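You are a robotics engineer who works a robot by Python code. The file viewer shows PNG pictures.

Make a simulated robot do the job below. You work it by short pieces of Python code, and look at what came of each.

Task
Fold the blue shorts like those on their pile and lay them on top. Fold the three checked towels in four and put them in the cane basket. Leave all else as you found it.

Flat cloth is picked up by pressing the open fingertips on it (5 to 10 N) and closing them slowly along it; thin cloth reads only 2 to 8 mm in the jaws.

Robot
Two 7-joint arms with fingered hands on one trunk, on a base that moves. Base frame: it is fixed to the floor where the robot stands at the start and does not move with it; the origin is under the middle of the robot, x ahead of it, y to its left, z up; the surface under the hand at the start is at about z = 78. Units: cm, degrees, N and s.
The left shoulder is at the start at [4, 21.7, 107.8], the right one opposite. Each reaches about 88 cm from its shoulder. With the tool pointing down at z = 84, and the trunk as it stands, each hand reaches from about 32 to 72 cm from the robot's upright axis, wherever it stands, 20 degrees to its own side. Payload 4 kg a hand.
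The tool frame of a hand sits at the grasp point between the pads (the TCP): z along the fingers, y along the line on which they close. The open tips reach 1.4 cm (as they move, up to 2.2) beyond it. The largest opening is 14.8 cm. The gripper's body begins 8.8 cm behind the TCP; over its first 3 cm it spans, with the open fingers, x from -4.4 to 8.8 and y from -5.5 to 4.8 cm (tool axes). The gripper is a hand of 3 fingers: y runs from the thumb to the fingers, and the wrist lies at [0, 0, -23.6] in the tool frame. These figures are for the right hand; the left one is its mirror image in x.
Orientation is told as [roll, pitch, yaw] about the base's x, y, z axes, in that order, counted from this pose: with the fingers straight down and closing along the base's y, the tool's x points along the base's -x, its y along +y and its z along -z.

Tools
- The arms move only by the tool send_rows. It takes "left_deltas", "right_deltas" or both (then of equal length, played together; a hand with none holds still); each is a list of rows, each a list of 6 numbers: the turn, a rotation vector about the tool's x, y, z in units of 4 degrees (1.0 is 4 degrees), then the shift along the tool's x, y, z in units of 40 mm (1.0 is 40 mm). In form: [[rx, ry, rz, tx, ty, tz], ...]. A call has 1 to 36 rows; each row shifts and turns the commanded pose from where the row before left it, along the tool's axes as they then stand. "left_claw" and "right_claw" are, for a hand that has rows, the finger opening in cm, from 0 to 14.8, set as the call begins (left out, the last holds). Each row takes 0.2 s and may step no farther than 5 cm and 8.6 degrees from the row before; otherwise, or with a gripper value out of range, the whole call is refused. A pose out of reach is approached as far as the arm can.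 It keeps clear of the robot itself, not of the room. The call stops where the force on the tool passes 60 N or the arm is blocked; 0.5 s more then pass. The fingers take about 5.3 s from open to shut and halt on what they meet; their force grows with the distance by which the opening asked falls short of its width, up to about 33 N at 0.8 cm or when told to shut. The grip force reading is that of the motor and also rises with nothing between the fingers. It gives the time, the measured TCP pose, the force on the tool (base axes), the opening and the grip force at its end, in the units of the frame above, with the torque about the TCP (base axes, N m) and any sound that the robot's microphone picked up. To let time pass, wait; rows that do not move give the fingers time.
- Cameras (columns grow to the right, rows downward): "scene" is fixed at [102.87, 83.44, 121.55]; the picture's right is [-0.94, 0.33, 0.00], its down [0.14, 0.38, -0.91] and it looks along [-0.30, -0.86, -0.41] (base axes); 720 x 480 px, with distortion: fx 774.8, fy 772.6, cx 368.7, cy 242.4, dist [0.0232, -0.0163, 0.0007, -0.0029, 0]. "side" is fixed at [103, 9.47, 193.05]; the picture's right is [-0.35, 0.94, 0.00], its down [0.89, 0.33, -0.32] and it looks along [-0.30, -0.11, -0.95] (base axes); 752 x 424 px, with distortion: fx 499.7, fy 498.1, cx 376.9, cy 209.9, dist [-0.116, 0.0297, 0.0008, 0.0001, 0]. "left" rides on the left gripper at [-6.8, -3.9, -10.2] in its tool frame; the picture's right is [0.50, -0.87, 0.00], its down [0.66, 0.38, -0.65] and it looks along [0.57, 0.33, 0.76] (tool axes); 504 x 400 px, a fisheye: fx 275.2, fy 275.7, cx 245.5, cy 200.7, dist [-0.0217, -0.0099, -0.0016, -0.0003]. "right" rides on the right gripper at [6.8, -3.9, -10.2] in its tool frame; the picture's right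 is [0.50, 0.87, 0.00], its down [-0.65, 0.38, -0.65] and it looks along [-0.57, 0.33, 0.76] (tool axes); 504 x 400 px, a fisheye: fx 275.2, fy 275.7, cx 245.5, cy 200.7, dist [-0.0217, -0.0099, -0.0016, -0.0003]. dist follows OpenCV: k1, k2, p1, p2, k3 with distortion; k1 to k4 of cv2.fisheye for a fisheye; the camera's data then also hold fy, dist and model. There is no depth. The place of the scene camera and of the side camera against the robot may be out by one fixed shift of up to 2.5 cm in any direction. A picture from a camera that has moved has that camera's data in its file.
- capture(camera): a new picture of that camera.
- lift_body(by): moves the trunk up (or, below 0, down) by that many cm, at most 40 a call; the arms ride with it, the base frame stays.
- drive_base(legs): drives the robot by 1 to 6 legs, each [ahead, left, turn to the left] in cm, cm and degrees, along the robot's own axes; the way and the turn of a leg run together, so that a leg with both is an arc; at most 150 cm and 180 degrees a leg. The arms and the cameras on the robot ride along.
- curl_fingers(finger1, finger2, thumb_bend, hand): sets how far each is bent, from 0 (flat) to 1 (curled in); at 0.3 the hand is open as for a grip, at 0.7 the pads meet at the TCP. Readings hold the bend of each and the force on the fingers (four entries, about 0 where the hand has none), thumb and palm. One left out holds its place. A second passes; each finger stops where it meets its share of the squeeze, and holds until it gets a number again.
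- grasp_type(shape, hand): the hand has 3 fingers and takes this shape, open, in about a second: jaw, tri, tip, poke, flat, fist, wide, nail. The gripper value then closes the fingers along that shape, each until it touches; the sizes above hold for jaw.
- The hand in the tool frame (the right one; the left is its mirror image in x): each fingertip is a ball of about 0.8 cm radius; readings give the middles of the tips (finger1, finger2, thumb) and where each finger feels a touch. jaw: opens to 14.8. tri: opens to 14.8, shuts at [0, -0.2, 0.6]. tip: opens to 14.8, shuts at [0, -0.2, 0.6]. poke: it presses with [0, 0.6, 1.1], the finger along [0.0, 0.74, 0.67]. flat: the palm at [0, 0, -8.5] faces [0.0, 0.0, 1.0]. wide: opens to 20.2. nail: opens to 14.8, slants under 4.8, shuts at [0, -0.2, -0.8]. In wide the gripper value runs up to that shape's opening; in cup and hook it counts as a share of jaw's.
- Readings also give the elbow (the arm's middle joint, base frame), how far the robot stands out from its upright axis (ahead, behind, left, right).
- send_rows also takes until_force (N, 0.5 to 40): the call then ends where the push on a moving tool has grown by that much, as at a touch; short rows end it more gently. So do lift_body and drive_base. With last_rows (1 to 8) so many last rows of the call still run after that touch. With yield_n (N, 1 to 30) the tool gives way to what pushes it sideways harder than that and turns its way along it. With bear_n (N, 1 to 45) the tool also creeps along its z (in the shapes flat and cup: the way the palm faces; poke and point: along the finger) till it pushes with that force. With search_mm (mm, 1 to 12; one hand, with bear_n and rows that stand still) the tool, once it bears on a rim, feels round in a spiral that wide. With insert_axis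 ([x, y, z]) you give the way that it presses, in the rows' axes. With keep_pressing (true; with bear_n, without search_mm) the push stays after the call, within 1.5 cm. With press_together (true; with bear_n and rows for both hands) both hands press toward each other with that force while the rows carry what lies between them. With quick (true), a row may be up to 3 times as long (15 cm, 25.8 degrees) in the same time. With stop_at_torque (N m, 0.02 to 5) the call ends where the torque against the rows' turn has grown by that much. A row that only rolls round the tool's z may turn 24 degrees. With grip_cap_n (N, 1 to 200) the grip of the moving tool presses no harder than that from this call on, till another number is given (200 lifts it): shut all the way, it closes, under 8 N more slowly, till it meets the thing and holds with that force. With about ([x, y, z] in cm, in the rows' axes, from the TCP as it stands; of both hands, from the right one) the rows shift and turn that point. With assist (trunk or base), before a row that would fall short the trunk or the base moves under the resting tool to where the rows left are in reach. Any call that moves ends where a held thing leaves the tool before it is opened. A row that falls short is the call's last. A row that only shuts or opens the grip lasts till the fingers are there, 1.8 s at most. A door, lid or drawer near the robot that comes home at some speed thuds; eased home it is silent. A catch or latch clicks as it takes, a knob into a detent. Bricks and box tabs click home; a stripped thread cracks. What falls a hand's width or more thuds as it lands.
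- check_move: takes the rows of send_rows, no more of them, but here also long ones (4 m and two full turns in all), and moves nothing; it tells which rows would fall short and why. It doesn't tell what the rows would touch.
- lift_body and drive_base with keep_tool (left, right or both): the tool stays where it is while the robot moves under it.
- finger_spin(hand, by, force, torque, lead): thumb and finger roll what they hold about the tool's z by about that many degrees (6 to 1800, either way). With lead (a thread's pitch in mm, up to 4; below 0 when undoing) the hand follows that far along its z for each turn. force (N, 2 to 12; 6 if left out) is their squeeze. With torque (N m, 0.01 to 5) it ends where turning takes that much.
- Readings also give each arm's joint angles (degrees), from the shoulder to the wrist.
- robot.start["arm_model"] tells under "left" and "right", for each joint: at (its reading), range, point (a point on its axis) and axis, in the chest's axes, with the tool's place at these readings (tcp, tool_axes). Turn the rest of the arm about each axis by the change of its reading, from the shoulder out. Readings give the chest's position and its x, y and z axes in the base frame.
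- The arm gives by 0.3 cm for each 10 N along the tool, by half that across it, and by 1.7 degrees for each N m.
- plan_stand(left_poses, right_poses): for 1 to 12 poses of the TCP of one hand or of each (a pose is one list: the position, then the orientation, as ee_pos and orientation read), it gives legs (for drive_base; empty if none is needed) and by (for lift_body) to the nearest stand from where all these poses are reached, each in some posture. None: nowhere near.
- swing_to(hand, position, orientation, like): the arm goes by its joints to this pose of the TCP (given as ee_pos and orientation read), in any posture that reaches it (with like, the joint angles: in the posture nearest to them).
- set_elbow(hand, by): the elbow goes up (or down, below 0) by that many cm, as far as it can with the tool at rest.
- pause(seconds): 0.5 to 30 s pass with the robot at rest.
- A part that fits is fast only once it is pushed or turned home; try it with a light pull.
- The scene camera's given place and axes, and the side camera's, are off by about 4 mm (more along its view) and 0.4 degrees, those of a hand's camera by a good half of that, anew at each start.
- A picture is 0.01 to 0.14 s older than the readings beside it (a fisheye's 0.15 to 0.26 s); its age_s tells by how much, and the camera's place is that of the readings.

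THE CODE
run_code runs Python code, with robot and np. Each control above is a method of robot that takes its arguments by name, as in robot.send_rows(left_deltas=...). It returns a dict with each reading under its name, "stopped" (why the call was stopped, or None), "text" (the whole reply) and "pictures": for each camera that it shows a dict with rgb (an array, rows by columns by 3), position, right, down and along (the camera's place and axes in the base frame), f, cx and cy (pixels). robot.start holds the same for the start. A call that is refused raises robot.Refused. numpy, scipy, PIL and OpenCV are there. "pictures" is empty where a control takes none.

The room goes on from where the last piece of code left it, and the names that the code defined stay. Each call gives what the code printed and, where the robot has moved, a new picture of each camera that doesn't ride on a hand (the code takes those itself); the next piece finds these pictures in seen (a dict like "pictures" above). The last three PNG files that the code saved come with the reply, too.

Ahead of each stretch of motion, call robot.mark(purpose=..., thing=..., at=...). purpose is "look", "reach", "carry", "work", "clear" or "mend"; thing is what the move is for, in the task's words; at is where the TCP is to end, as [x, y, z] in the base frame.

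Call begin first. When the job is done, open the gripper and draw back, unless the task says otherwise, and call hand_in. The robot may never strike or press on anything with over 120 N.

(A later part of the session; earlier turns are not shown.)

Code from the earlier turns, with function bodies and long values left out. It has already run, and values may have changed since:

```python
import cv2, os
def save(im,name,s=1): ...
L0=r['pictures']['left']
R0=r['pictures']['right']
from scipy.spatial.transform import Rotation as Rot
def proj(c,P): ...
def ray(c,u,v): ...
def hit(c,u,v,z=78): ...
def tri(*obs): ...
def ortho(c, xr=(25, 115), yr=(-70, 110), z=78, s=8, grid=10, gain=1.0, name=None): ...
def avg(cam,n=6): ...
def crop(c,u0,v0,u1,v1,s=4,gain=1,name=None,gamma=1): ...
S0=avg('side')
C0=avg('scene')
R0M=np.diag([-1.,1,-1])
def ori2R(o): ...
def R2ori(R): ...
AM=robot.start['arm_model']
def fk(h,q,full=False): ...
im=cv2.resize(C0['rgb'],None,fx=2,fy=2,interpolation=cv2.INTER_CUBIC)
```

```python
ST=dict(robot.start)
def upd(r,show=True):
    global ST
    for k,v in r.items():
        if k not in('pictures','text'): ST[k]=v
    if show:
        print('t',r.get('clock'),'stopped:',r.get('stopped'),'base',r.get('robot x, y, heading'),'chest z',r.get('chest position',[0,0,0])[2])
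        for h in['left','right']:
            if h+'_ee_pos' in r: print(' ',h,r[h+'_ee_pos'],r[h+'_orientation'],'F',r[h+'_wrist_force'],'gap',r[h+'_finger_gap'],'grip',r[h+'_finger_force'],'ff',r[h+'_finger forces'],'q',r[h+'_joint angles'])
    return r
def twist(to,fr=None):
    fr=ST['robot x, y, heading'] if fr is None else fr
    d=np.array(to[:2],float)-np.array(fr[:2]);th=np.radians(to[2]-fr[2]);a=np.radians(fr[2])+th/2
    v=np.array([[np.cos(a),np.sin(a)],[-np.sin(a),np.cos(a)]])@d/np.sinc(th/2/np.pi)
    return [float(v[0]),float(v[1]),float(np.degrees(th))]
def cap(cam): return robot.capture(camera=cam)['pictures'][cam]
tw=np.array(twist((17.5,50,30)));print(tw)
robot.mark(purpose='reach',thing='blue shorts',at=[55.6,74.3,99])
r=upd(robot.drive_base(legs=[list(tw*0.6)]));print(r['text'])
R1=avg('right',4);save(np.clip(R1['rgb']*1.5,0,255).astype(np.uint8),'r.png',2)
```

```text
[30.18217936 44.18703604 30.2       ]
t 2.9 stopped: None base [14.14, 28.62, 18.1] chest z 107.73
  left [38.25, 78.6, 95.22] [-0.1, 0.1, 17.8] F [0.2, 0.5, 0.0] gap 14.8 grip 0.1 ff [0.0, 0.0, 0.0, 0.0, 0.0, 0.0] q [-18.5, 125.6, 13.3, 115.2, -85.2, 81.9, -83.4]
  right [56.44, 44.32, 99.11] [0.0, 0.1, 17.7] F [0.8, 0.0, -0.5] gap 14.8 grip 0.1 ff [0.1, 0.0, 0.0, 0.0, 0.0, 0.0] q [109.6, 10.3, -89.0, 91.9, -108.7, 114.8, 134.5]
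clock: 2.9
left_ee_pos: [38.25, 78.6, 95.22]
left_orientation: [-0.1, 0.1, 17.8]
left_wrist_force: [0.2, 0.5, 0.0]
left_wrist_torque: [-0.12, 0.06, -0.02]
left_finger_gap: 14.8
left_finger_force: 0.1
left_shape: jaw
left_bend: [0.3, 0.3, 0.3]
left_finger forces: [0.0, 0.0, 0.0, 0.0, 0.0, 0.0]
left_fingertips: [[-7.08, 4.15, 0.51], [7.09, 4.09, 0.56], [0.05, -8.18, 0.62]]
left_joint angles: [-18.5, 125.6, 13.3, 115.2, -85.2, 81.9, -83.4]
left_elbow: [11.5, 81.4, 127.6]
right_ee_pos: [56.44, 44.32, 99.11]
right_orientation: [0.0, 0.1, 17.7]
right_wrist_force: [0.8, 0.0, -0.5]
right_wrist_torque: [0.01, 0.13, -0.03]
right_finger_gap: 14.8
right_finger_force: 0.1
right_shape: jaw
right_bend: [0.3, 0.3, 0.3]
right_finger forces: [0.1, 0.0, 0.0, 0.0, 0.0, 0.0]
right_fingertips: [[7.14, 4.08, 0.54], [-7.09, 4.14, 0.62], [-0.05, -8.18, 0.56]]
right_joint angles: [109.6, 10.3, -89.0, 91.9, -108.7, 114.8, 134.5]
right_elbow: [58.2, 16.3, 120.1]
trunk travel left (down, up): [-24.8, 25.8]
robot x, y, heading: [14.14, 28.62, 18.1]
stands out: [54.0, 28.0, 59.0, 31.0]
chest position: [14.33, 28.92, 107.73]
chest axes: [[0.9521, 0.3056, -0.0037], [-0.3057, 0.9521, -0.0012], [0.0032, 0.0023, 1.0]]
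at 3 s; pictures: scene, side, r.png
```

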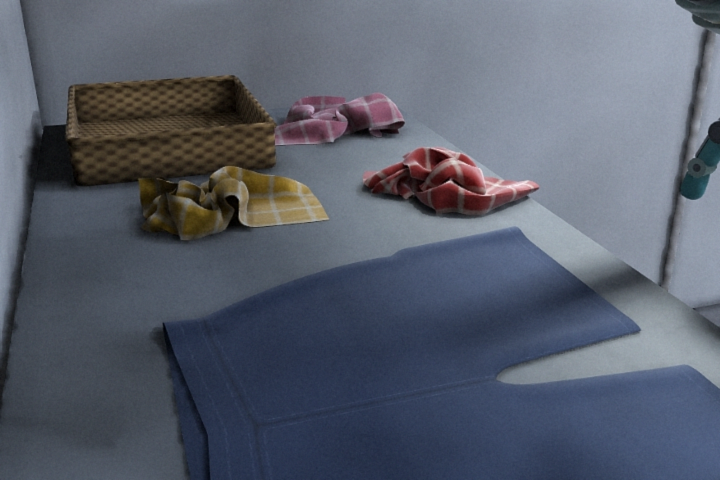

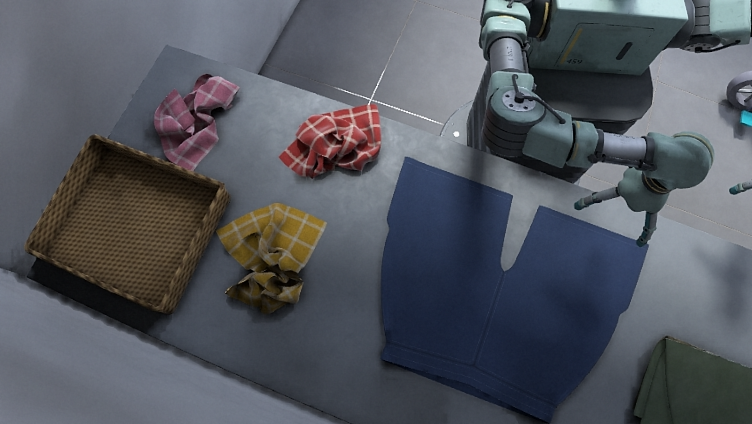

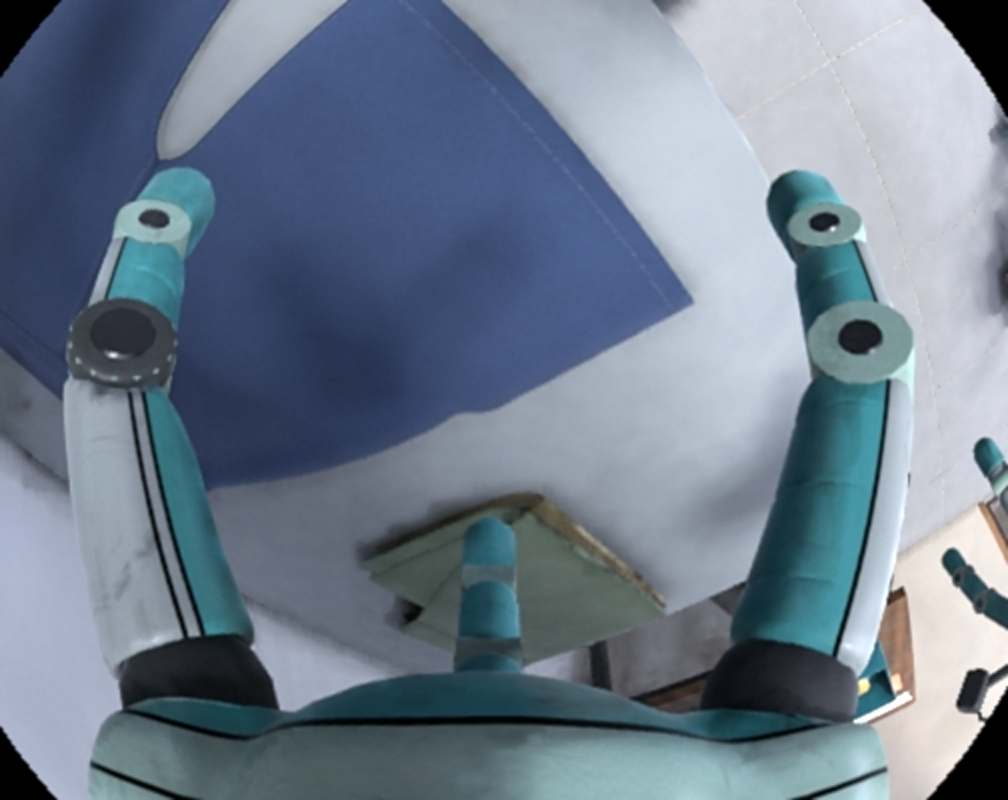

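```python
def look(c,target,fov=40,W=1000,H=750,gain=1.5,name=None,gamma=1,up=(0,0,1)):
    o=np.array(c['position'],float);a=np.array(target,float)-o;a/=np.linalg.norm(a)
    rt=np.cross(a,up);rt/=np.linalg.norm(rt);dn=np.cross(a,rt);f=W/2/np.tan(np.radians(fov/2))
    u,v=np.meshgrid(np.arange(W)-W/2,np.arange(H)-H/2)
    P=o+100*(a+u[...,None]/f*rt+v[...,None]/f*dn);uv=proj(c,P).astype(np.float32)
    im=cv2.remap(c['rgb'],uv[...,0],uv[...,1],cv2.INTER_CUBIC).astype(float)
    im=np.clip(255*(im*gain/255)**gamma,0,255).astype(np.uint8)
    if name: save(im,name)
    return dict(position=o,right=rt,down=dn,along=a,f=f,fy=f,cx=W/2,cy=H/2,dist=np.zeros(5),model='radial',rgb=im)
R1=avg('right',8)
V=look(R1,(83,80,80),42,gain=2,name='a.png')
ortho(R1,xr=(60,110),yr=(55,110),z=80,s=16,gain=2,name='b.png');
```

```text
at 3 s; pictures: a.png, b.png
```

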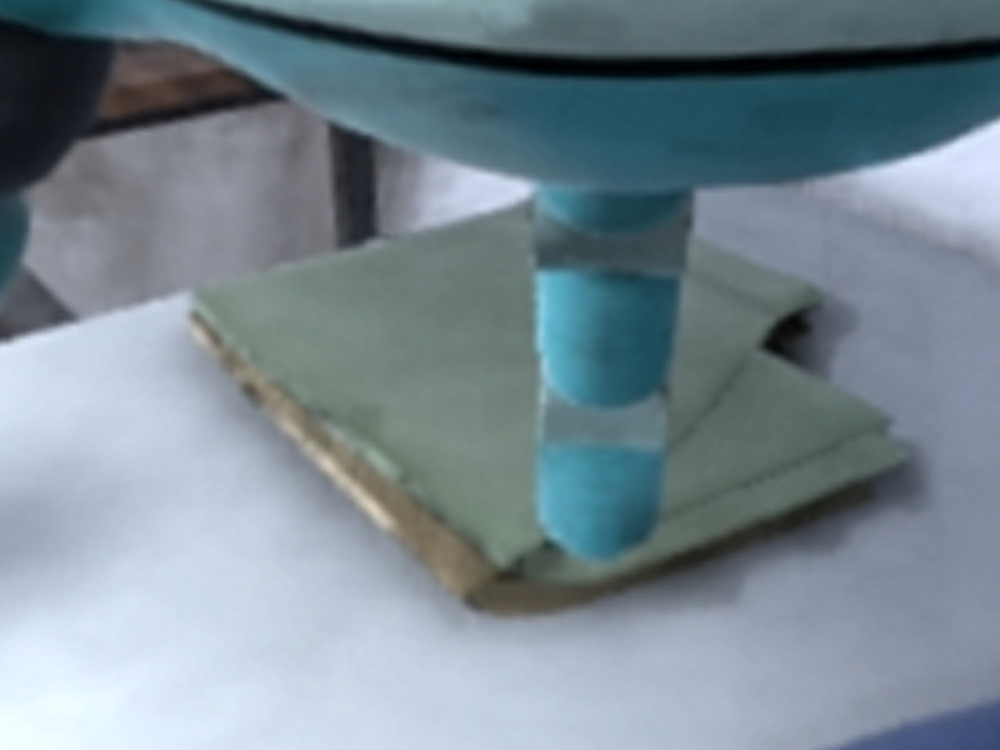

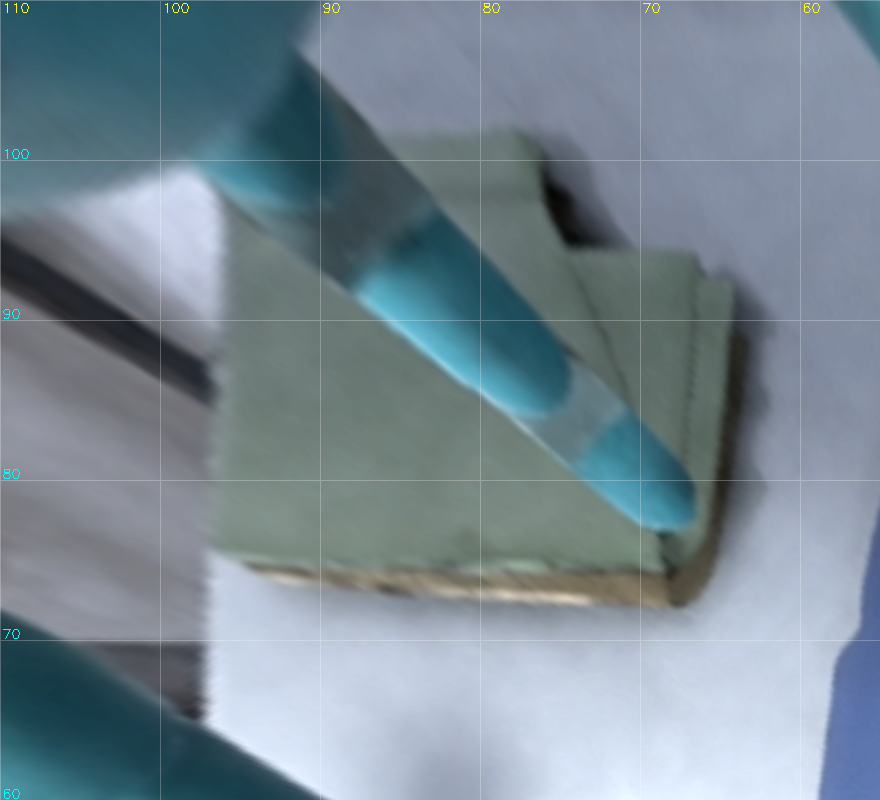

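```python
from scipy.spatial.transform import Slerp, RotationSpline
from scipy.interpolate import CubicSpline, PchipInterpolator
def pose(h): return np.array(ST[h+'_ee_pos'],float),ori2R(ST[h+'_orientation'])
def OR(yaw,tilt=0,az=0):
    # tool down with this yaw, then leaned so that the WRIST goes toward azimuth az by tilt degrees
    a=np.radians(az);ax=np.array([-np.sin(a),np.cos(a),0])
    return Rot.from_rotvec(ax*np.radians(tilt)).as_matrix()@ori2R([0,0,yaw])
def rows_from(poses):
    out=[]
    for (p0,Ra),(p1,Rb) in zip(poses[:-1],poses[1:]):
        out.append([float(x) for x in list(np.degrees(Rot.from_matrix(Ra.T@Rb).as_rotvec())/4)+list(Ra.T@(p1-p0)/4)])
    return out
def dense(wps,knots=None,N=400):
    P=np.array([w[0] for w in wps],float);Rs=Rot.from_matrix(np.array([w[1] for w in wps]))
    if knots is None:
        d=np.maximum(np.linalg.norm(np.diff(P,axis=0),axis=1),np.degrees((Rs[:-1].inv()*Rs[1:]).magnitude())*0.55)+1e-3
        knots=np.r_[0,np.cumsum(d)]
    knots=np.array(knots,float);knots=knots/knots[-1]
    fp=PchipInterpolator(knots,P) if len(wps)>2 else (lambda s:P[0]+np.outer(s,P[1]-P[0]))
    fr=Slerp(knots,Rs)
    return fp,fr
def ease(n,a=0.25):
    t=(np.arange(n)+.5)/n;v=np.minimum(1,np.minimum(t,1-t)/a+0.15);s=np.r_[0,np.cumsum(v)];return np.clip(s/s[-1],0,1)
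def plan(left=None,right=None,v=4.0,w=8.0,knots=None,nmin=2,start=None):
    fs={}
    for h,wp in(('left',left),('right',right)):
        if wp is not None:
            s0=pose(h) if start is None else start[h]
            fs[h]=dense([s0]+[(np.array(p,float),R) for p,R in wp],knots)
    for n in range(nmin,200):
        s=ease(n);ok=True;out={}
        for h,(fp,fr) in fs.items():
            ps=list(zip(fp(s),fr(s).as_matrix()));rw=rows_from(ps);a=np.array(rw)
            if np.linalg.norm(a[:,3:],axis=1).max()*4>v or np.linalg.norm(a[:,:3],axis=1).max()*4>w: ok=False;break
            out[h+'_deltas']=rw
        if ok: return out
def check(pl):
    n=len(next(iter(pl.values())))
    if n>36:
        pl={k:merge(v,int(np.ceil(n/36))) for k,v in pl.items()}
    r=robot.check_move(**pl);print(n,'rows:',r['text']);return r
def merge(rows,k):
    p=np.zeros(3);R=np.eye(3);ps=[(p,R)]
    for r in rows:
        p=p+R@np.array(r[3:])*4;R=R@Rot.from_rotvec(np.radians(np.array(r[:3])*4)).as_matrix();ps.append((p,R))
    idx=list(range(0,len(ps)-1,k))+[len(ps)-1]
    return rows_from([ps[i] for i in idx])
def run(pl,show=True,**kw):
    n=len(next(iter(pl.values())));k=int(np.ceil(n/36));m=int(np.ceil(n/k))
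    for i in range(0,n,m):
        r=robot.send_rows(**{a:b[i:i+m] for a,b in pl.items()},**kw);upd(r,show and (i+m>=n or bool(r['stopped'])))
        if r['stopped']: break
    return r
S1=avg('side',4)
print('hem corner',hit(R1,346,151,78.5),hit(S1,648.5,245,78.5),tri((R1,346,151),(S1,648.5,245)))
ortho(R1,xr=(42,80),yr=(25,70),z=78.4,s=20,gain=1.6,grid=5,name='a.png');ortho(S1,xr=(42,105),yr=(-10,70),z=78.4,s=14,gain=1.6,grid=5,name='b.png')
pl=plan(right=[((55.8,58.3,84),OR(0))]);check(pl)
```

```text
hem corner [53.09377168 60.75192282 78.5       ] [52.21201957 61.26111638 78.5       ] (array([52.89425396, 60.43813568, 79.51262784]), [0.36916135553068696, 0.3691613555306747])
7 rows: every row is in reach
right fingertips at the last pose, as now bent (base frame): [[48.6, 62.3, 83.5], [62.8, 62.3, 83.5], [55.7, 50.0, 83.5]]
at 3 s; pictures: scene, side, a.png, b.png
```

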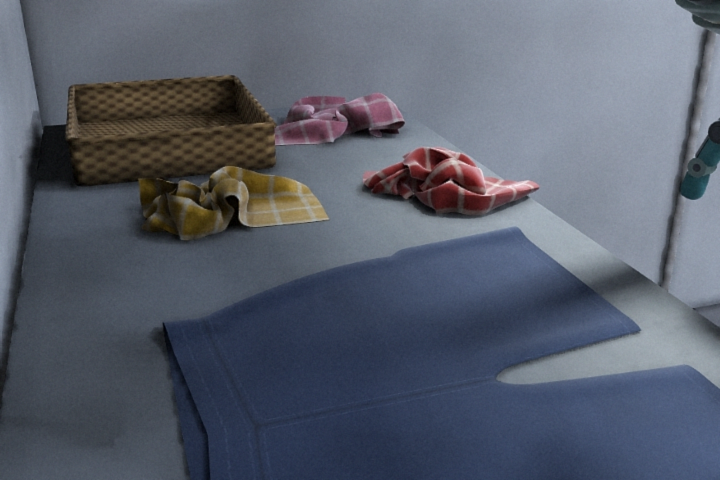

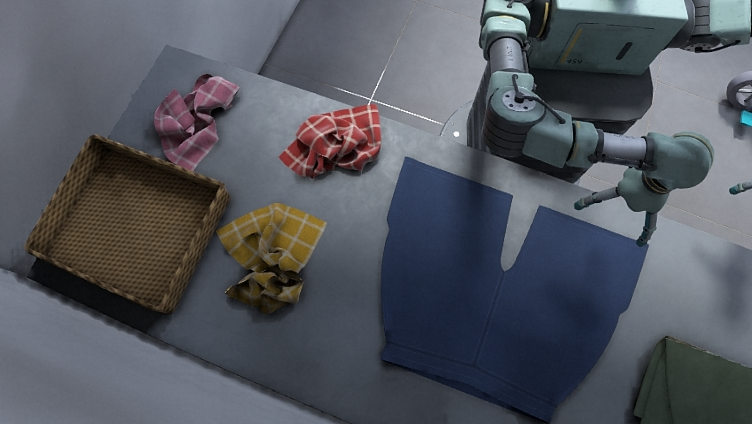

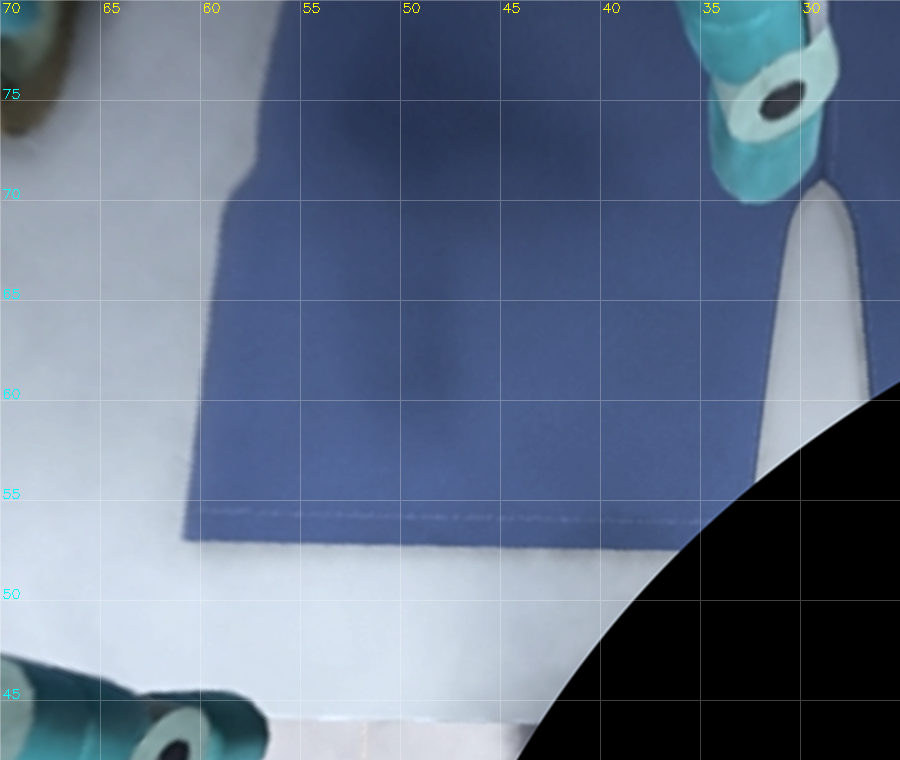

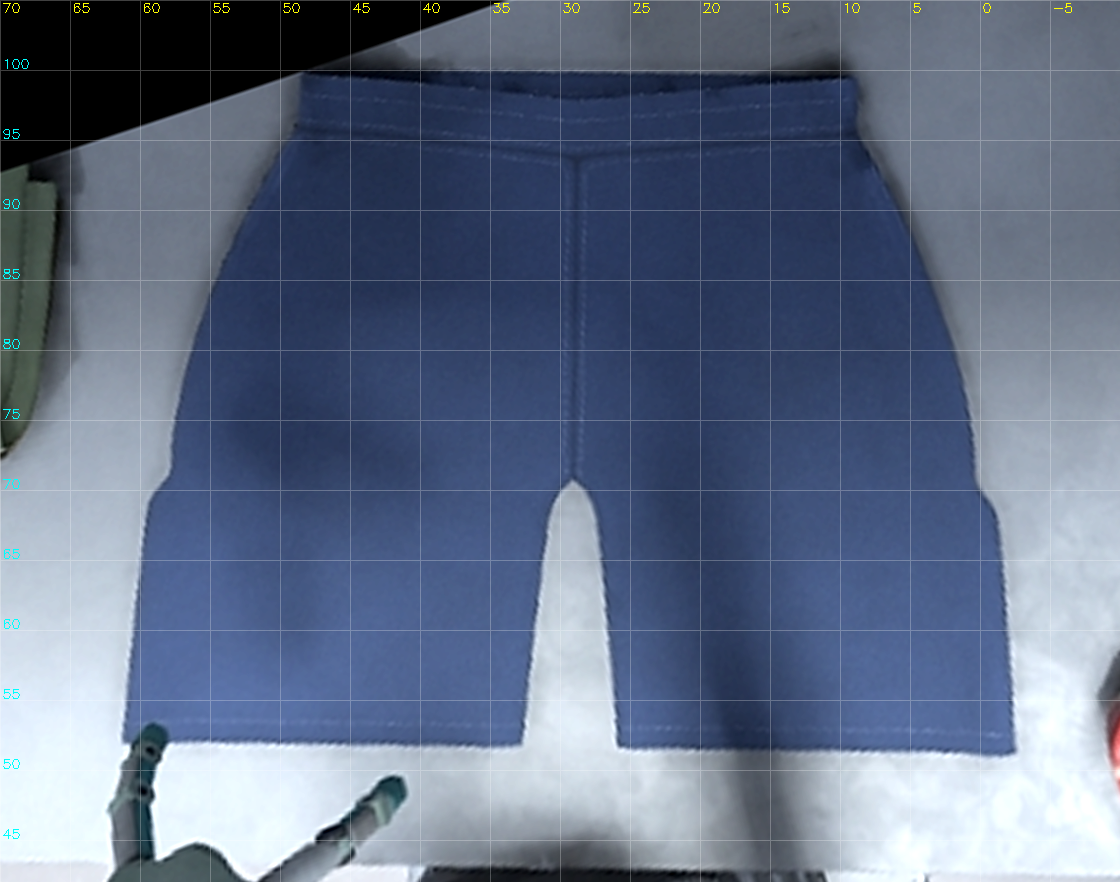

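```python
robot.mark(purpose='reach',thing='blue shorts',at=[57.0,57.5,80.3])
pl=plan(right=[((57.0,57.5,83),OR(0))],v=3)
r=run(pl,right_claw=6.0);print(r['right_fingertips'],r['right_bend'])
R2=cap('right');save(np.clip(R2['rgb']*1.5,0,255).astype(np.uint8),'r.png',2)
```

```text
t 6.1 stopped: None base [14.14, 28.61, 18.1] chest z 107.73
  left [38.26, 78.66, 95.17] [-0.1, 0.1, 17.8] F [0.2, 0.3, 0.0] gap 14.8 grip 0.1 ff [0.0, 0.0, 0.0, 0.1, 0.1, 0.1] q [-18.5, 125.6, 13.4, 115.3, -85.2, 81.9, -83.3]
  right [56.98, 57.44, 83.13] [0.2, 0.0, 0.1] F [-0.3, 0.1, -0.2] gap 6.03 grip 0.0 ff [0.0, 0.0, 0.0, 0.1, 0.0, 0.0] q [92.0, -10.4, -95.1, 65.2, -118.5, 103.3, 150.8]
[[3.29, 1.96, 0.6], [-3.35, 1.92, 0.57], [0.01, -3.79, 0.57]] [0.54, 0.54, 0.54]
at 6 s; pictures: scene, side, r.png
```

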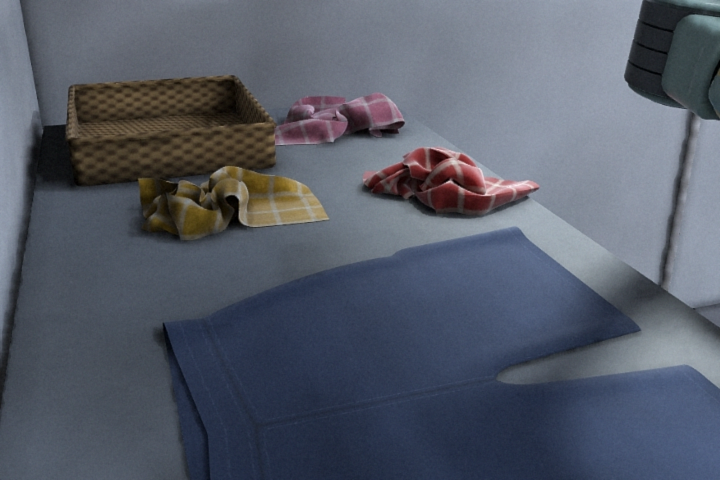

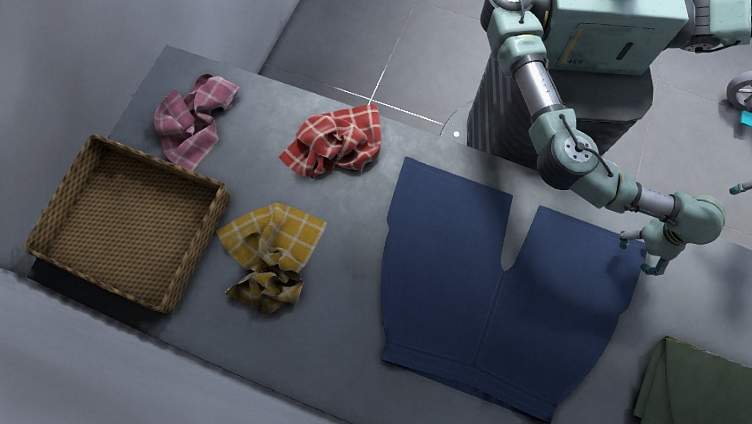

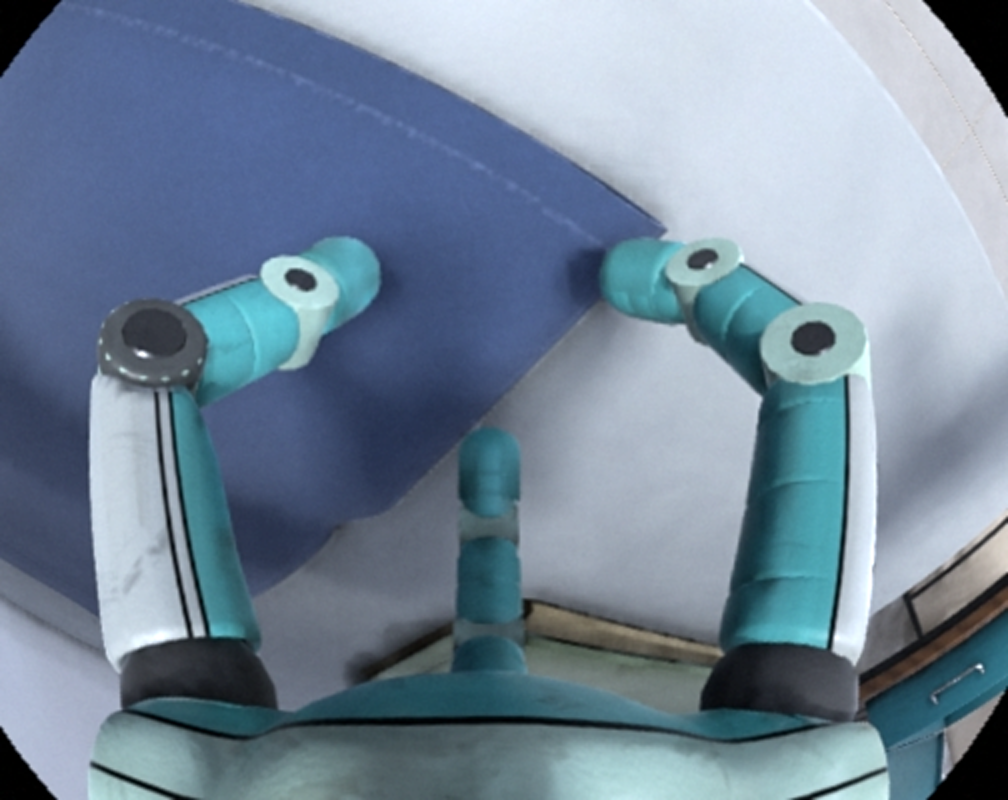

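```python
print(tri((R1,346,151),(R2,333.2,115.8)),hit(R2,333.2,115.8,78.5))
def tips(h):
    p,R=pose(h);return np.array([p+R@np.array(t) for t in ST[h+'_fingertips']])
print(tips('right'))
r=upd(robot.send_rows(right_deltas=[[0,0,0,0,0,0.12]]*5+[[0,0,0,0,0,0.05]]*14,until_force=4));print(r['text'][:200]);print(tips('right'))
R3=cap('right');save(np.clip(R3['rgb']*1.5,0,255).astype(np.uint8),'r.png',2)
```

```text
(array([53.19782254, 61.9508656 , 76.83859992]), [0.0004643663537032181, 0.0004643663537035077]) [52.89378931 61.09470617 78.5       ]
[[53.68658053 59.39633733 82.53684533]
 [60.32664041 59.3678219  82.56670552]
 [56.9766113  53.65200108 82.5467739 ]]
t 9.2 stopped: stopped in row 13 (right hand): the force on the tool changed by as much as was asked; the commanded pose now lies on the row's line, as far along as the tool got base [14.14, 28.61, 18.1] chest z 107.73
  left [38.28, 78.68, 95.15] [-0.1, 0.1, 17.8] F [-0.1, 0.1, 0.2] gap 14.8 grip 0.0 ff [0.1, 0.0, 0.0, 0.0, 0.0, 0.1] q [-18.6, 125.6, 13.4, 115.2, -85.2, 81.9, -83.3]
  right [56.96, 57.47, 79.71] [0.2, 0.0, 0.1] F [-0.5, -0.5, 1.0] gap 6.05 grip 0.0 ff [0.1, 0.0, 0.0, 0.1, 0.0, 0.0] q [88.4, -10.7, -96.4, 64.5, -120.0, 100.5, 151.9]
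clock: 9.2
left_ee_pos: [38.28, 78.68, 95.15]
left_orientation: [-0.1, 0.1, 17.8]
left_wrist_force: [-0.1, 0.1, 0.2]
left_wrist_torque: [-0.03, 0.01, -0.01]
left_finger_gap: 14.8
left_finger_force: 0.
[[53.66658053 59.42633733 79.11684533]
 [60.30664041 59.3978219  79.14670552]
 [56.9566113  53.68200108 79.1267739 ]]
at 9 s; pictures: scene, side, r.png
```

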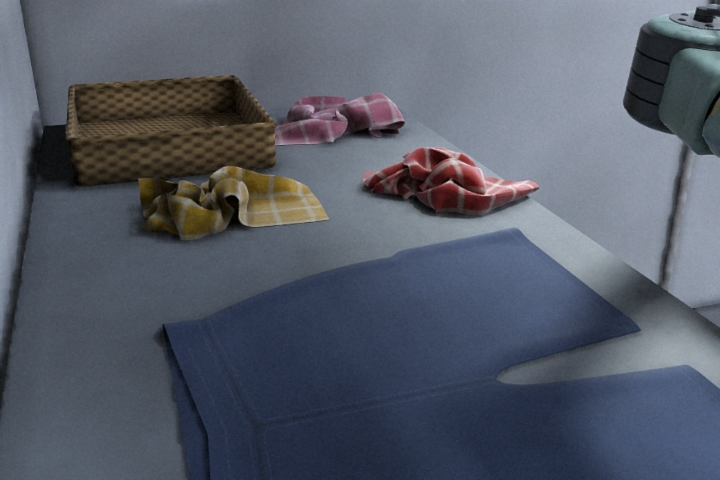

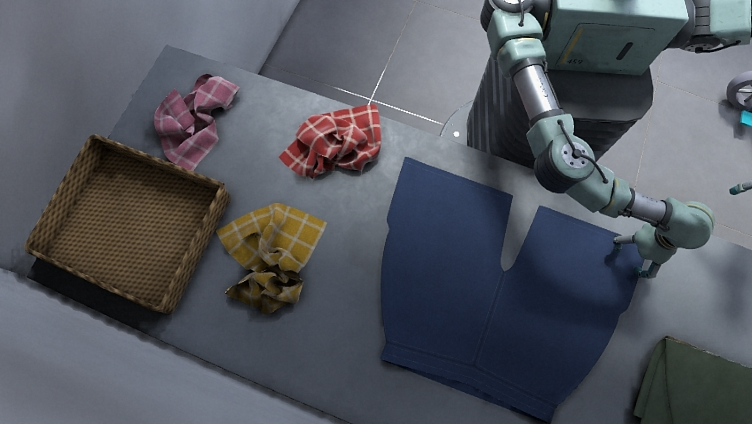

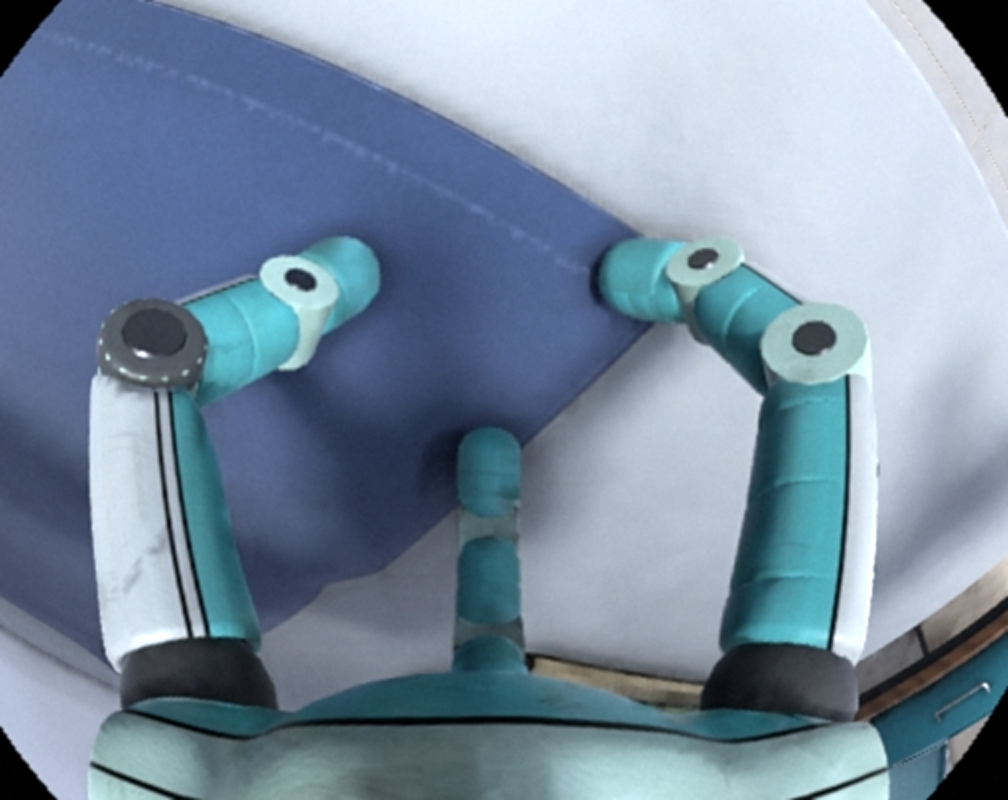

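```python
Z=[0,0,0,0,0,0]
r=upd(robot.send_rows(right_deltas=[Z]*3,bear_n=7,keep_pressing=True));print(r['right_fingertips'])
r=upd(robot.send_rows(right_deltas=[[0,0,0,0,-0.055,0]]*10+[Z]*4,right_claw=0,bear_n=7));print(r['right_fingertips'])
R3=cap('right');save(np.clip(R3['rgb']*1.8,0,255).astype(np.uint8),'r.png',2)
```

```text
t 10.0 stopped: None base [14.14, 28.61, 18.1] chest z 107.74
  left [38.22, 78.65, 95.19] [-0.1, 0.1, 17.8] F [-0.3, 0.3, 0.1] gap 14.8 grip 0.1 ff [0.0, 0.1, 0.1, 0.0, 0.0, 0.0] q [-18.6, 125.6, 13.4, 115.2, -85.2, 81.9, -83.3]
  right [56.95, 57.43, 79.65] [0.4, 0.0, 0.1] F [-0.1, 0.9, 7.1] gap 5.99 grip 0.1 ff [0.0, 0.0, 0.1, 0.0, 0.0, 0.0] q [88.3, -10.5, -96.3, 64.8, -120.1, 100.3, 152.1]
[[3.29, 1.96, 0.6], [-3.35, 1.92, 0.57], [0.01, -3.79, 0.57]]
t 13.2 stopped: None base [14.13, 28.61, 18.1] chest z 107.73
  left [38.24, 78.65, 95.19] [-0.1, 0.1, 17.8] F [-0.2, 0.1, 0.3] gap 14.8 grip 0.0 ff [0.0, 0.0, 0.0, 0.0, 0.1, 0.0] q [-18.6, 125.6, 13.4, 115.2, -85.2, 81.9, -83.4]
  right [56.92, 55.23, 79.73] [0.2, -0.1, 0.1] F [0.3, -0.9, 6.7] gap 0.5 grip 32.8 ff [0.1, 0.1, 0.1, 0.0, 0.0, 0.0] q [88.5, -6.6, -96.3, 71.4, -120.7, 100.4, 154.8]
[[0.59, 0.67, 0.51], [-0.98, 0.42, 0.42], [0.02, -0.84, 0.48]]
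at 13 s; pictures: scene, side, r.png
```

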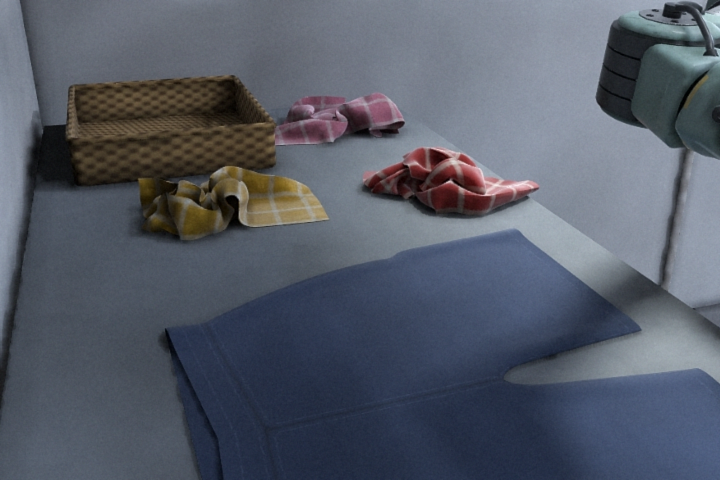

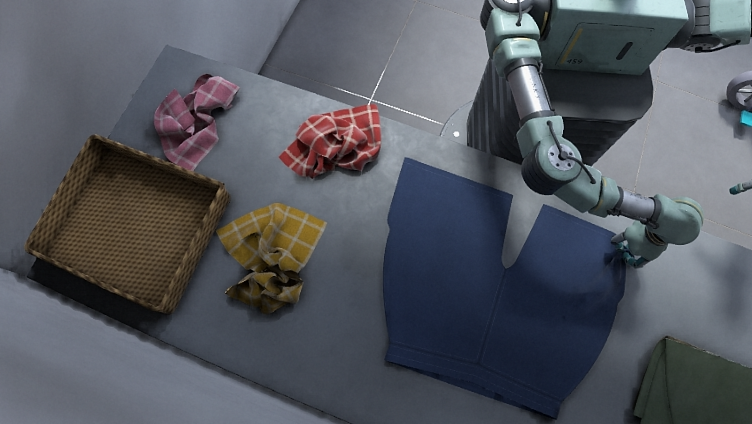

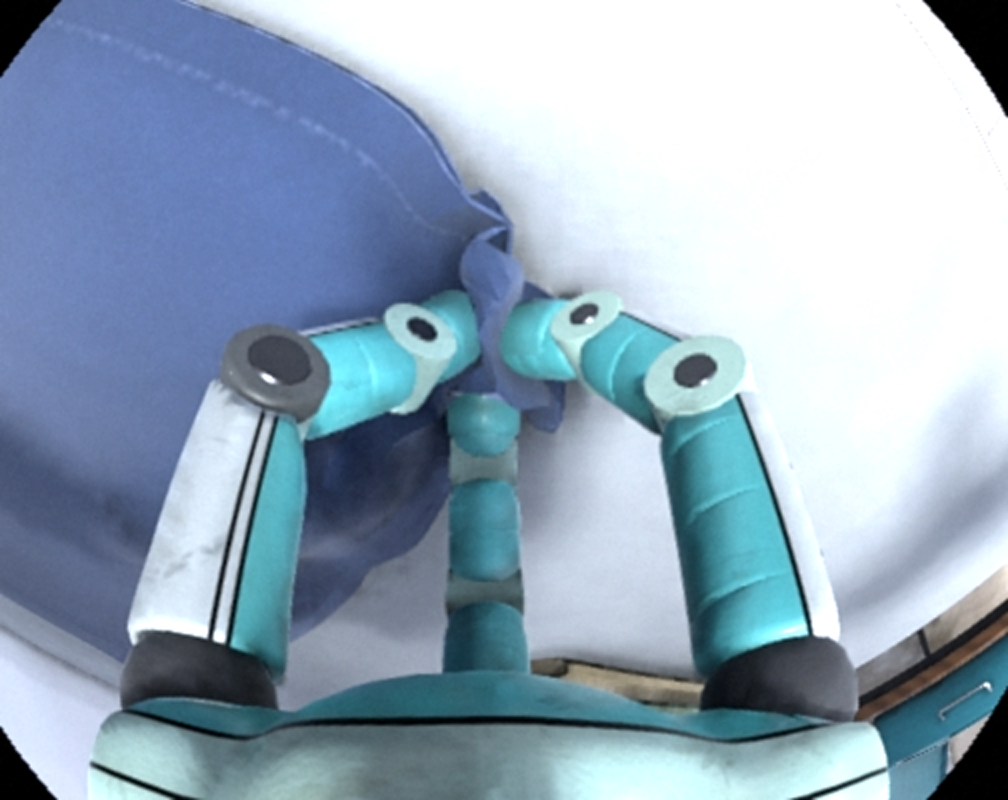

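```python
p,R=pose('right')
def totool(c,u,v,xpl,h='right'):
    p,R=pose(h);o=R.T@(np.array(c['position'])-p);d=R.T@ray(c,u,v);t=(xpl-o[0])/d[0];return o+t*d
for uv in [(138,181),(210,165),(100,185),(66,315)]: print(uv,totool(R3,*uv,0.9).round(1))
S1=avg('side',3);S1['position']=S1['position']+np.array([0.7,-0.3,0])
ortho(S1,xr=(42,105),yr=(-10,70),z=78.4,s=14,gain=1.6,grid=5,name='b.png')
def rebase(pw,Rw,frm,to=None):
    # a world pose as seen from base 'frm', re-expressed for the base 'to' (default: present)
    to=ST['robot x, y, heading'] if to is None else to
    Rz=Rot.from_euler('z',to[2]-frm[2],degrees=True).as_matrix()
    return Rz@(np.array(pw,float)-np.array([frm[0],frm[1],0]))+np.array([to[0],to[1],0]),Rz@Rw
def chk(base,left=None,right=None,sub=3):
    pl={}
    for h,wp in(('left',left),('right',right)):
        if wp is None: continue
        ps=[pose(h)]+[rebase(p,R,base) if base is not None else (np.array(p,float),R) for p,R in wp]
        fp,fr=dense(ps,np.arange(len(ps)));s=np.linspace(0,1,sub*(len(ps)-1)+1)
        pl[h+'_deltas']=rows_from(list(zip(fp(s),fr(s).as_matrix())))
    r=robot.check_move(**pl);print(r['text']);return r
for P2 in [(17.5,27,-45),(17.5,22,-40),(17.5,20,-45)]:
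    print(P2)
    A1=((61,33,95),OR(0,50,-90))
    chk(P2,left=[((94.7,46.5,86),OR(0)),((94.7,46.5,79.7),OR(0)),((94.7,30,93),OR(0,30,-120)),((95,14,84),OR(0,65,-110))],
        right=[A1,A1,((56,22,102),OR(0,55,-90)),((56,1,84),OR(0,70,-90))])
```

```text
(138, 181) [ 0.9 -4.5 -3.6]
(210, 165) [ 0.9 -2.2 -1.1]
(100, 185) [ 0.9 -5.5 -4.4]
(66, 315) [ 0.9 -4.9 -8.4]
(17.5, 27, -45)
left hand would fall short: row 10, 11, 12 (row 10: joint 1, 2 at its end (1 is at the shoulder); short by 0.7 cm and 1.0 degrees; no clear posture reaches the last pose from here; it does with the base 10.0 cm ahead and 0.0 to the left and the trunk moved by -15.0; it does with the tool turned by [-1.0, -17.0, -25.0] degrees about the base axes; with assist the robot looks for a place from which the rows are in reach)
left fingertips at the last pose, as now bent (base frame): [[62.4, 97.7, 89.6], [54.0, 87.1, 85.2], [64.6, 91.7, 76.9]]
right fingertips at the last pose, as now bent (base frame): [[53.9, 51.0, 84.1], [54.7, 52.3, 83.9], [54.6, 51.3, 82.7]]
(17.5, 22, -40)
left hand would fall short: row 10, 11, 12 (row 10: joint 1, 2 at its end (1 is at the shoulder); short by 0.7 cm and 2.0 degrees; no clear posture reaches the last pose from here; it does with the base 10.0 cm ahead and 0.0 to the left; it does with the tool turned by [15.0, -3.0, -26.0] degrees about the base axes; with assist the robot looks for a place from which the rows are in reach)
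left fingertips at the last pose, as now bent (base frame): [[64.0, 95.9, 89.6], [54.7, 86.0, 85.2], [65.7, 89.7, 76.9]]
right fingertips at the last pose, as now bent (base frame): [[51.4, 50.1, 84.1], [52.4, 51.3, 83.9], [52.2, 50.3, 82.7]]
(17.5, 20, -45)
left hand would fall short: row 11, 12 (row 11: joint 1, 2 at its end (1 is at the shoulder); short by 3.1 cm and 6.0 degrees; the last pose is in reach with the trunk moved by -10.0 cm; with assist the robot looks for a place from which the rows are in reach)
right hand would fall short: row 2, 3, 4, 5, 6, 7 (row 2: joint 2 at its end (1 is at the shoulder); short by 2.9 cm and 5.0 degrees; another posture of the arm reaches the last pose; with assist the robot looks for a place from which the rows are in reach)
left fingertips at the last pose, as now bent (base frame): [[56.1, 100.9, 89.6], [47.8, 90.2, 85.2], [58.4, 94.9, 76.9]]
right fingertips at the last pose, as now bent (base frame): [[47.6, 54.1, 84.0], [48.5, 55.5, 83.9], [48.3, 54.5, 82.7]]
at 13 s; pictures: scene, side, b.png
```

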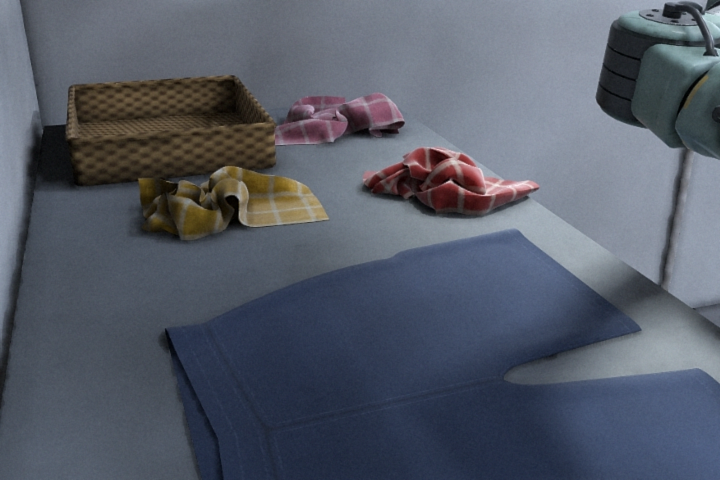

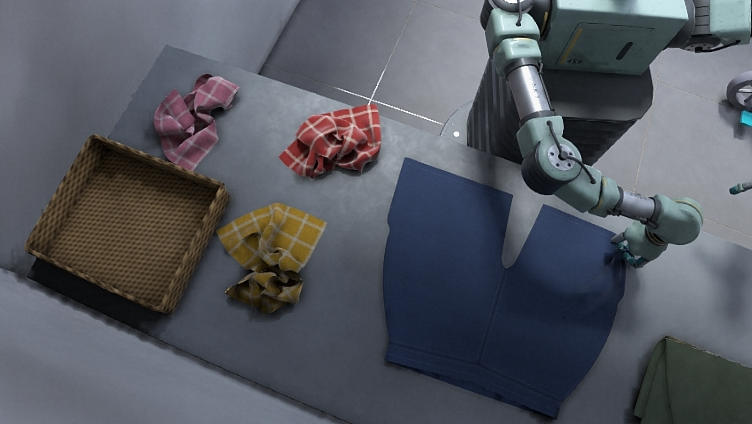

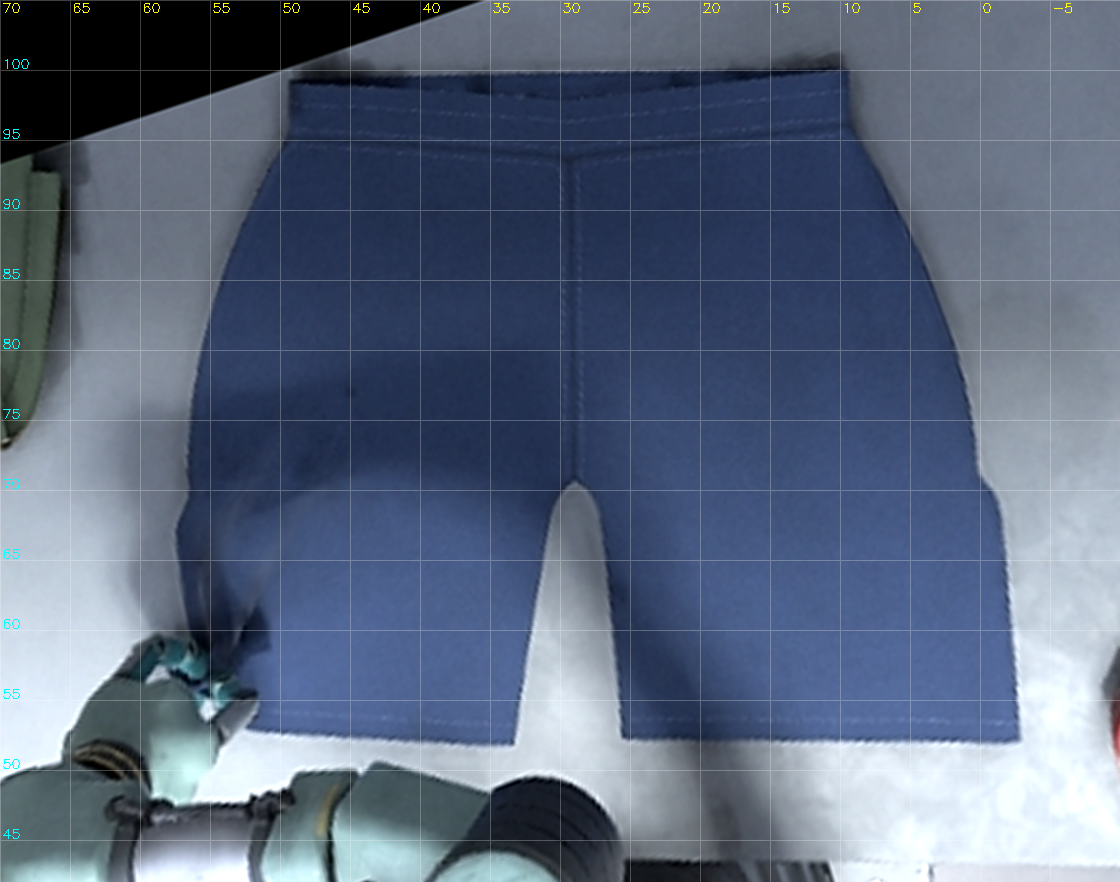

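```python
from scipy.optimize import least_squares
def chestT(base=None,cz=None):
    base=ST['robot x, y, heading'] if base is None else base
    cz=ST['chest position'][2] if cz is None else cz
    Rz=Rot.from_euler('z',base[2],degrees=True).as_matrix()
    Rc=Rz@np.array([[1,0,0.004],[0,1,0.0017],[-0.004,-0.0017,1]])
    return Rz@np.array([0.53,0.07,0])+np.array([base[0],base[1],cz]),Rc
def ik(h,p,R,q0,base=None,cz=None,wq=0.01):
    c,Rc=chestT(base,cz);pl=Rc.T@(np.array(p,float)-c);Rl=Rc.T@R
    rg=np.array(AM[h]['range']);q0=np.clip(np.array(q0,float),rg[:,0]+2.1,rg[:,1]-2.1)
    def f(q):
        P,RR=fk(h,q);return np.r_[P-pl,20*Rot.from_matrix(RR@Rl.T).as_rotvec(),wq*(q-q0)*0.3]
    s=least_squares(f,q0,bounds=(rg[:,0]+2,rg[:,1]-2))
    P,RR,pts,axs=fk(h,s.x,True)
    return s.x,float(np.linalg.norm(s.fun[:6])),(Rc@pts.T).T+c
np.set_printoptions(precision=2,suppress=True,linewidth=160)
P2=(17.5,27,-40);P3=(17.5,3,-40)
q=[100,50,-90,30,-90,90,0]
for b,p,R in [(P2,(94.7,46.5,98),OR(0)),(P2,(94.7,46.5,79.7),OR(0)),(P2,(94,41,88),OR(0,20,-100)),(P3,(94,14,84),OR(0,60,-100))]:
    q,e,pts=ik('left',p,R,q,b);print(q.round(),round(e,2),'elbow',pts[3].round(),'wrist',pts[5].round())
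A1=((69,36,92),OR(0,50,-110))
q=ST['right_joint angles']
for b,p,R in [(None,*A1),(P2,*A1),(P2,(60,36,100),OR(0,55,-100)),(P3,(57,1.5,84),OR(0,70,-100))]:
    q,e,pts=ik('right',p,R,q,b);print(q.round(),round(e,2),'elbow',pts[3].round(),'wrist',pts[5].round())
chk(P2,right=[A1,((60,36,100),OR(0,55,-100))]);chk(None,right=[((60,50,87),OR(0,20,-100)),A1]);
```

```text
[ 125.   60. -130.   44. -111.  118. -111.] 0.01 elbow [ 68.  53. 118.] wrist [ 95.  47. 122.]
[ 100.   65. -122.   52.  -99.   90.  -94.] 0.0 elbow [ 69.  54. 109.] wrist [ 95.  47. 103.]
[ 114.   53. -135.   61. -115.  104.  -81.] 0.0 elbow [ 70.  48. 116.] wrist [ 93.  33. 110.]
[  95.   30. -145.   46. -134.  120.  -79.] 0.0 elbow [ 70.   9. 108.] wrist [90. -6. 96.]
[  74.   49.  -69.  117. -125.   63.  159.] 0.0 elbow [ 57.  -8. 102.] wrist [ 63.  19. 107.]
[ 88. -21. -90.  70. -84.  49. 120.] 0.84 elbow [ 42.  -1. 107.] wrist [ 62.  18. 107.]
[ 93. -14. -83.  87. -79.  53. 129.] 0.0 elbow [ 41.  -6. 110.] wrist [ 57.  17. 114.]
[ 63.   6. -84.  92. -76.  50.  98.] 0.0 elbow [ 31. -38.  91.] wrist [ 53. -20.  92.]
every row is in reach
right fingertips at the last pose, as now bent (base frame): [[28.0, 69.5, 99.7], [29.1, 70.6, 99.9], [29.1, 69.6, 98.7]]
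every row is in reach
right fingertips at the last pose, as now bent (base frame): [[68.5, 36.8, 91.7], [70.0, 36.4, 92.0], [69.2, 35.8, 90.8]]
at 13 s; pictures: scene, side
```

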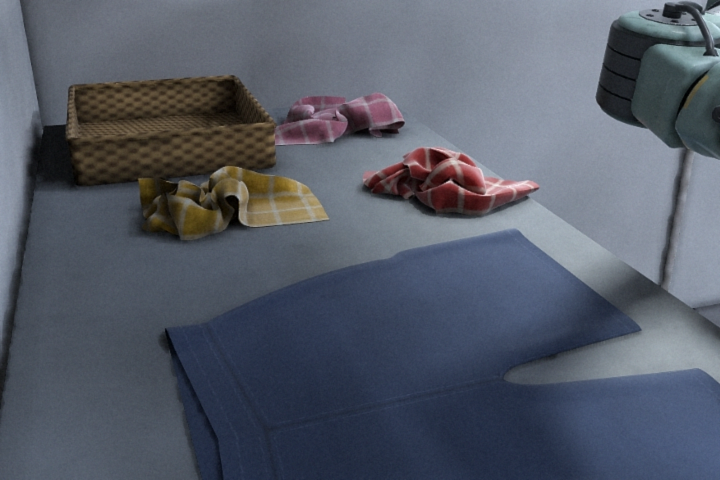

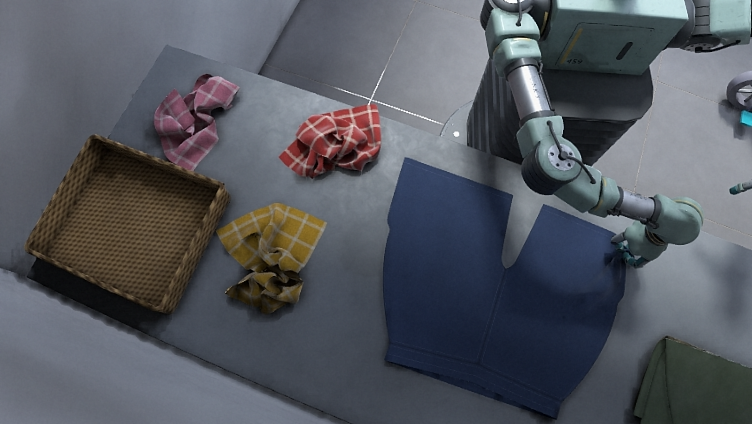

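```python
A1=((68,35,92),OR(0,55,-105))
robot.mark(purpose='work',thing='blue shorts',at=list(A1[0]))
pl=plan(right=[((58.5,52.5,85),OR(0,12,-100)),((63,45,91),OR(0,35,-103)),A1],v=2.5,w=5);check(pl)
r=run(pl)
R3=cap('right');save(np.clip(R3['rgb']*1.6,0,255).astype(np.uint8),'r.png',2)
```

```text
16 rows: every row is in reach
right fingertips at the last pose, as now bent (base frame): [[67.4, 35.8, 91.8], [69.0, 35.5, 92.0], [68.2, 34.9, 90.8]]
t 17.6 stopped: None base [14.14, 28.61, 18.1] chest z 107.7
  left [38.28, 78.61, 95.19] [-0.1, 0.1, 17.8] F [-0.5, 0.6, 0.1] gap 14.8 grip 0.0 ff [0.1, 0.0, 0.0, 0.0, 0.0, 0.0] q [-18.6, 125.5, 13.2, 115.0, -85.2, 81.9, -83.6]
  right [67.95, 34.97, 91.74] [53.7, -12.2, -6.2] F [1.0, 1.5, 1.8] gap 0.5 grip 32.6 ff [0.1, 0.0, 0.1, 0.0, 0.1, 0.0] q [68.4, 53.0, -65.1, 118.2, -117.7, 55.7, 155.8]
at 18 s; pictures: scene, side, r.png
```

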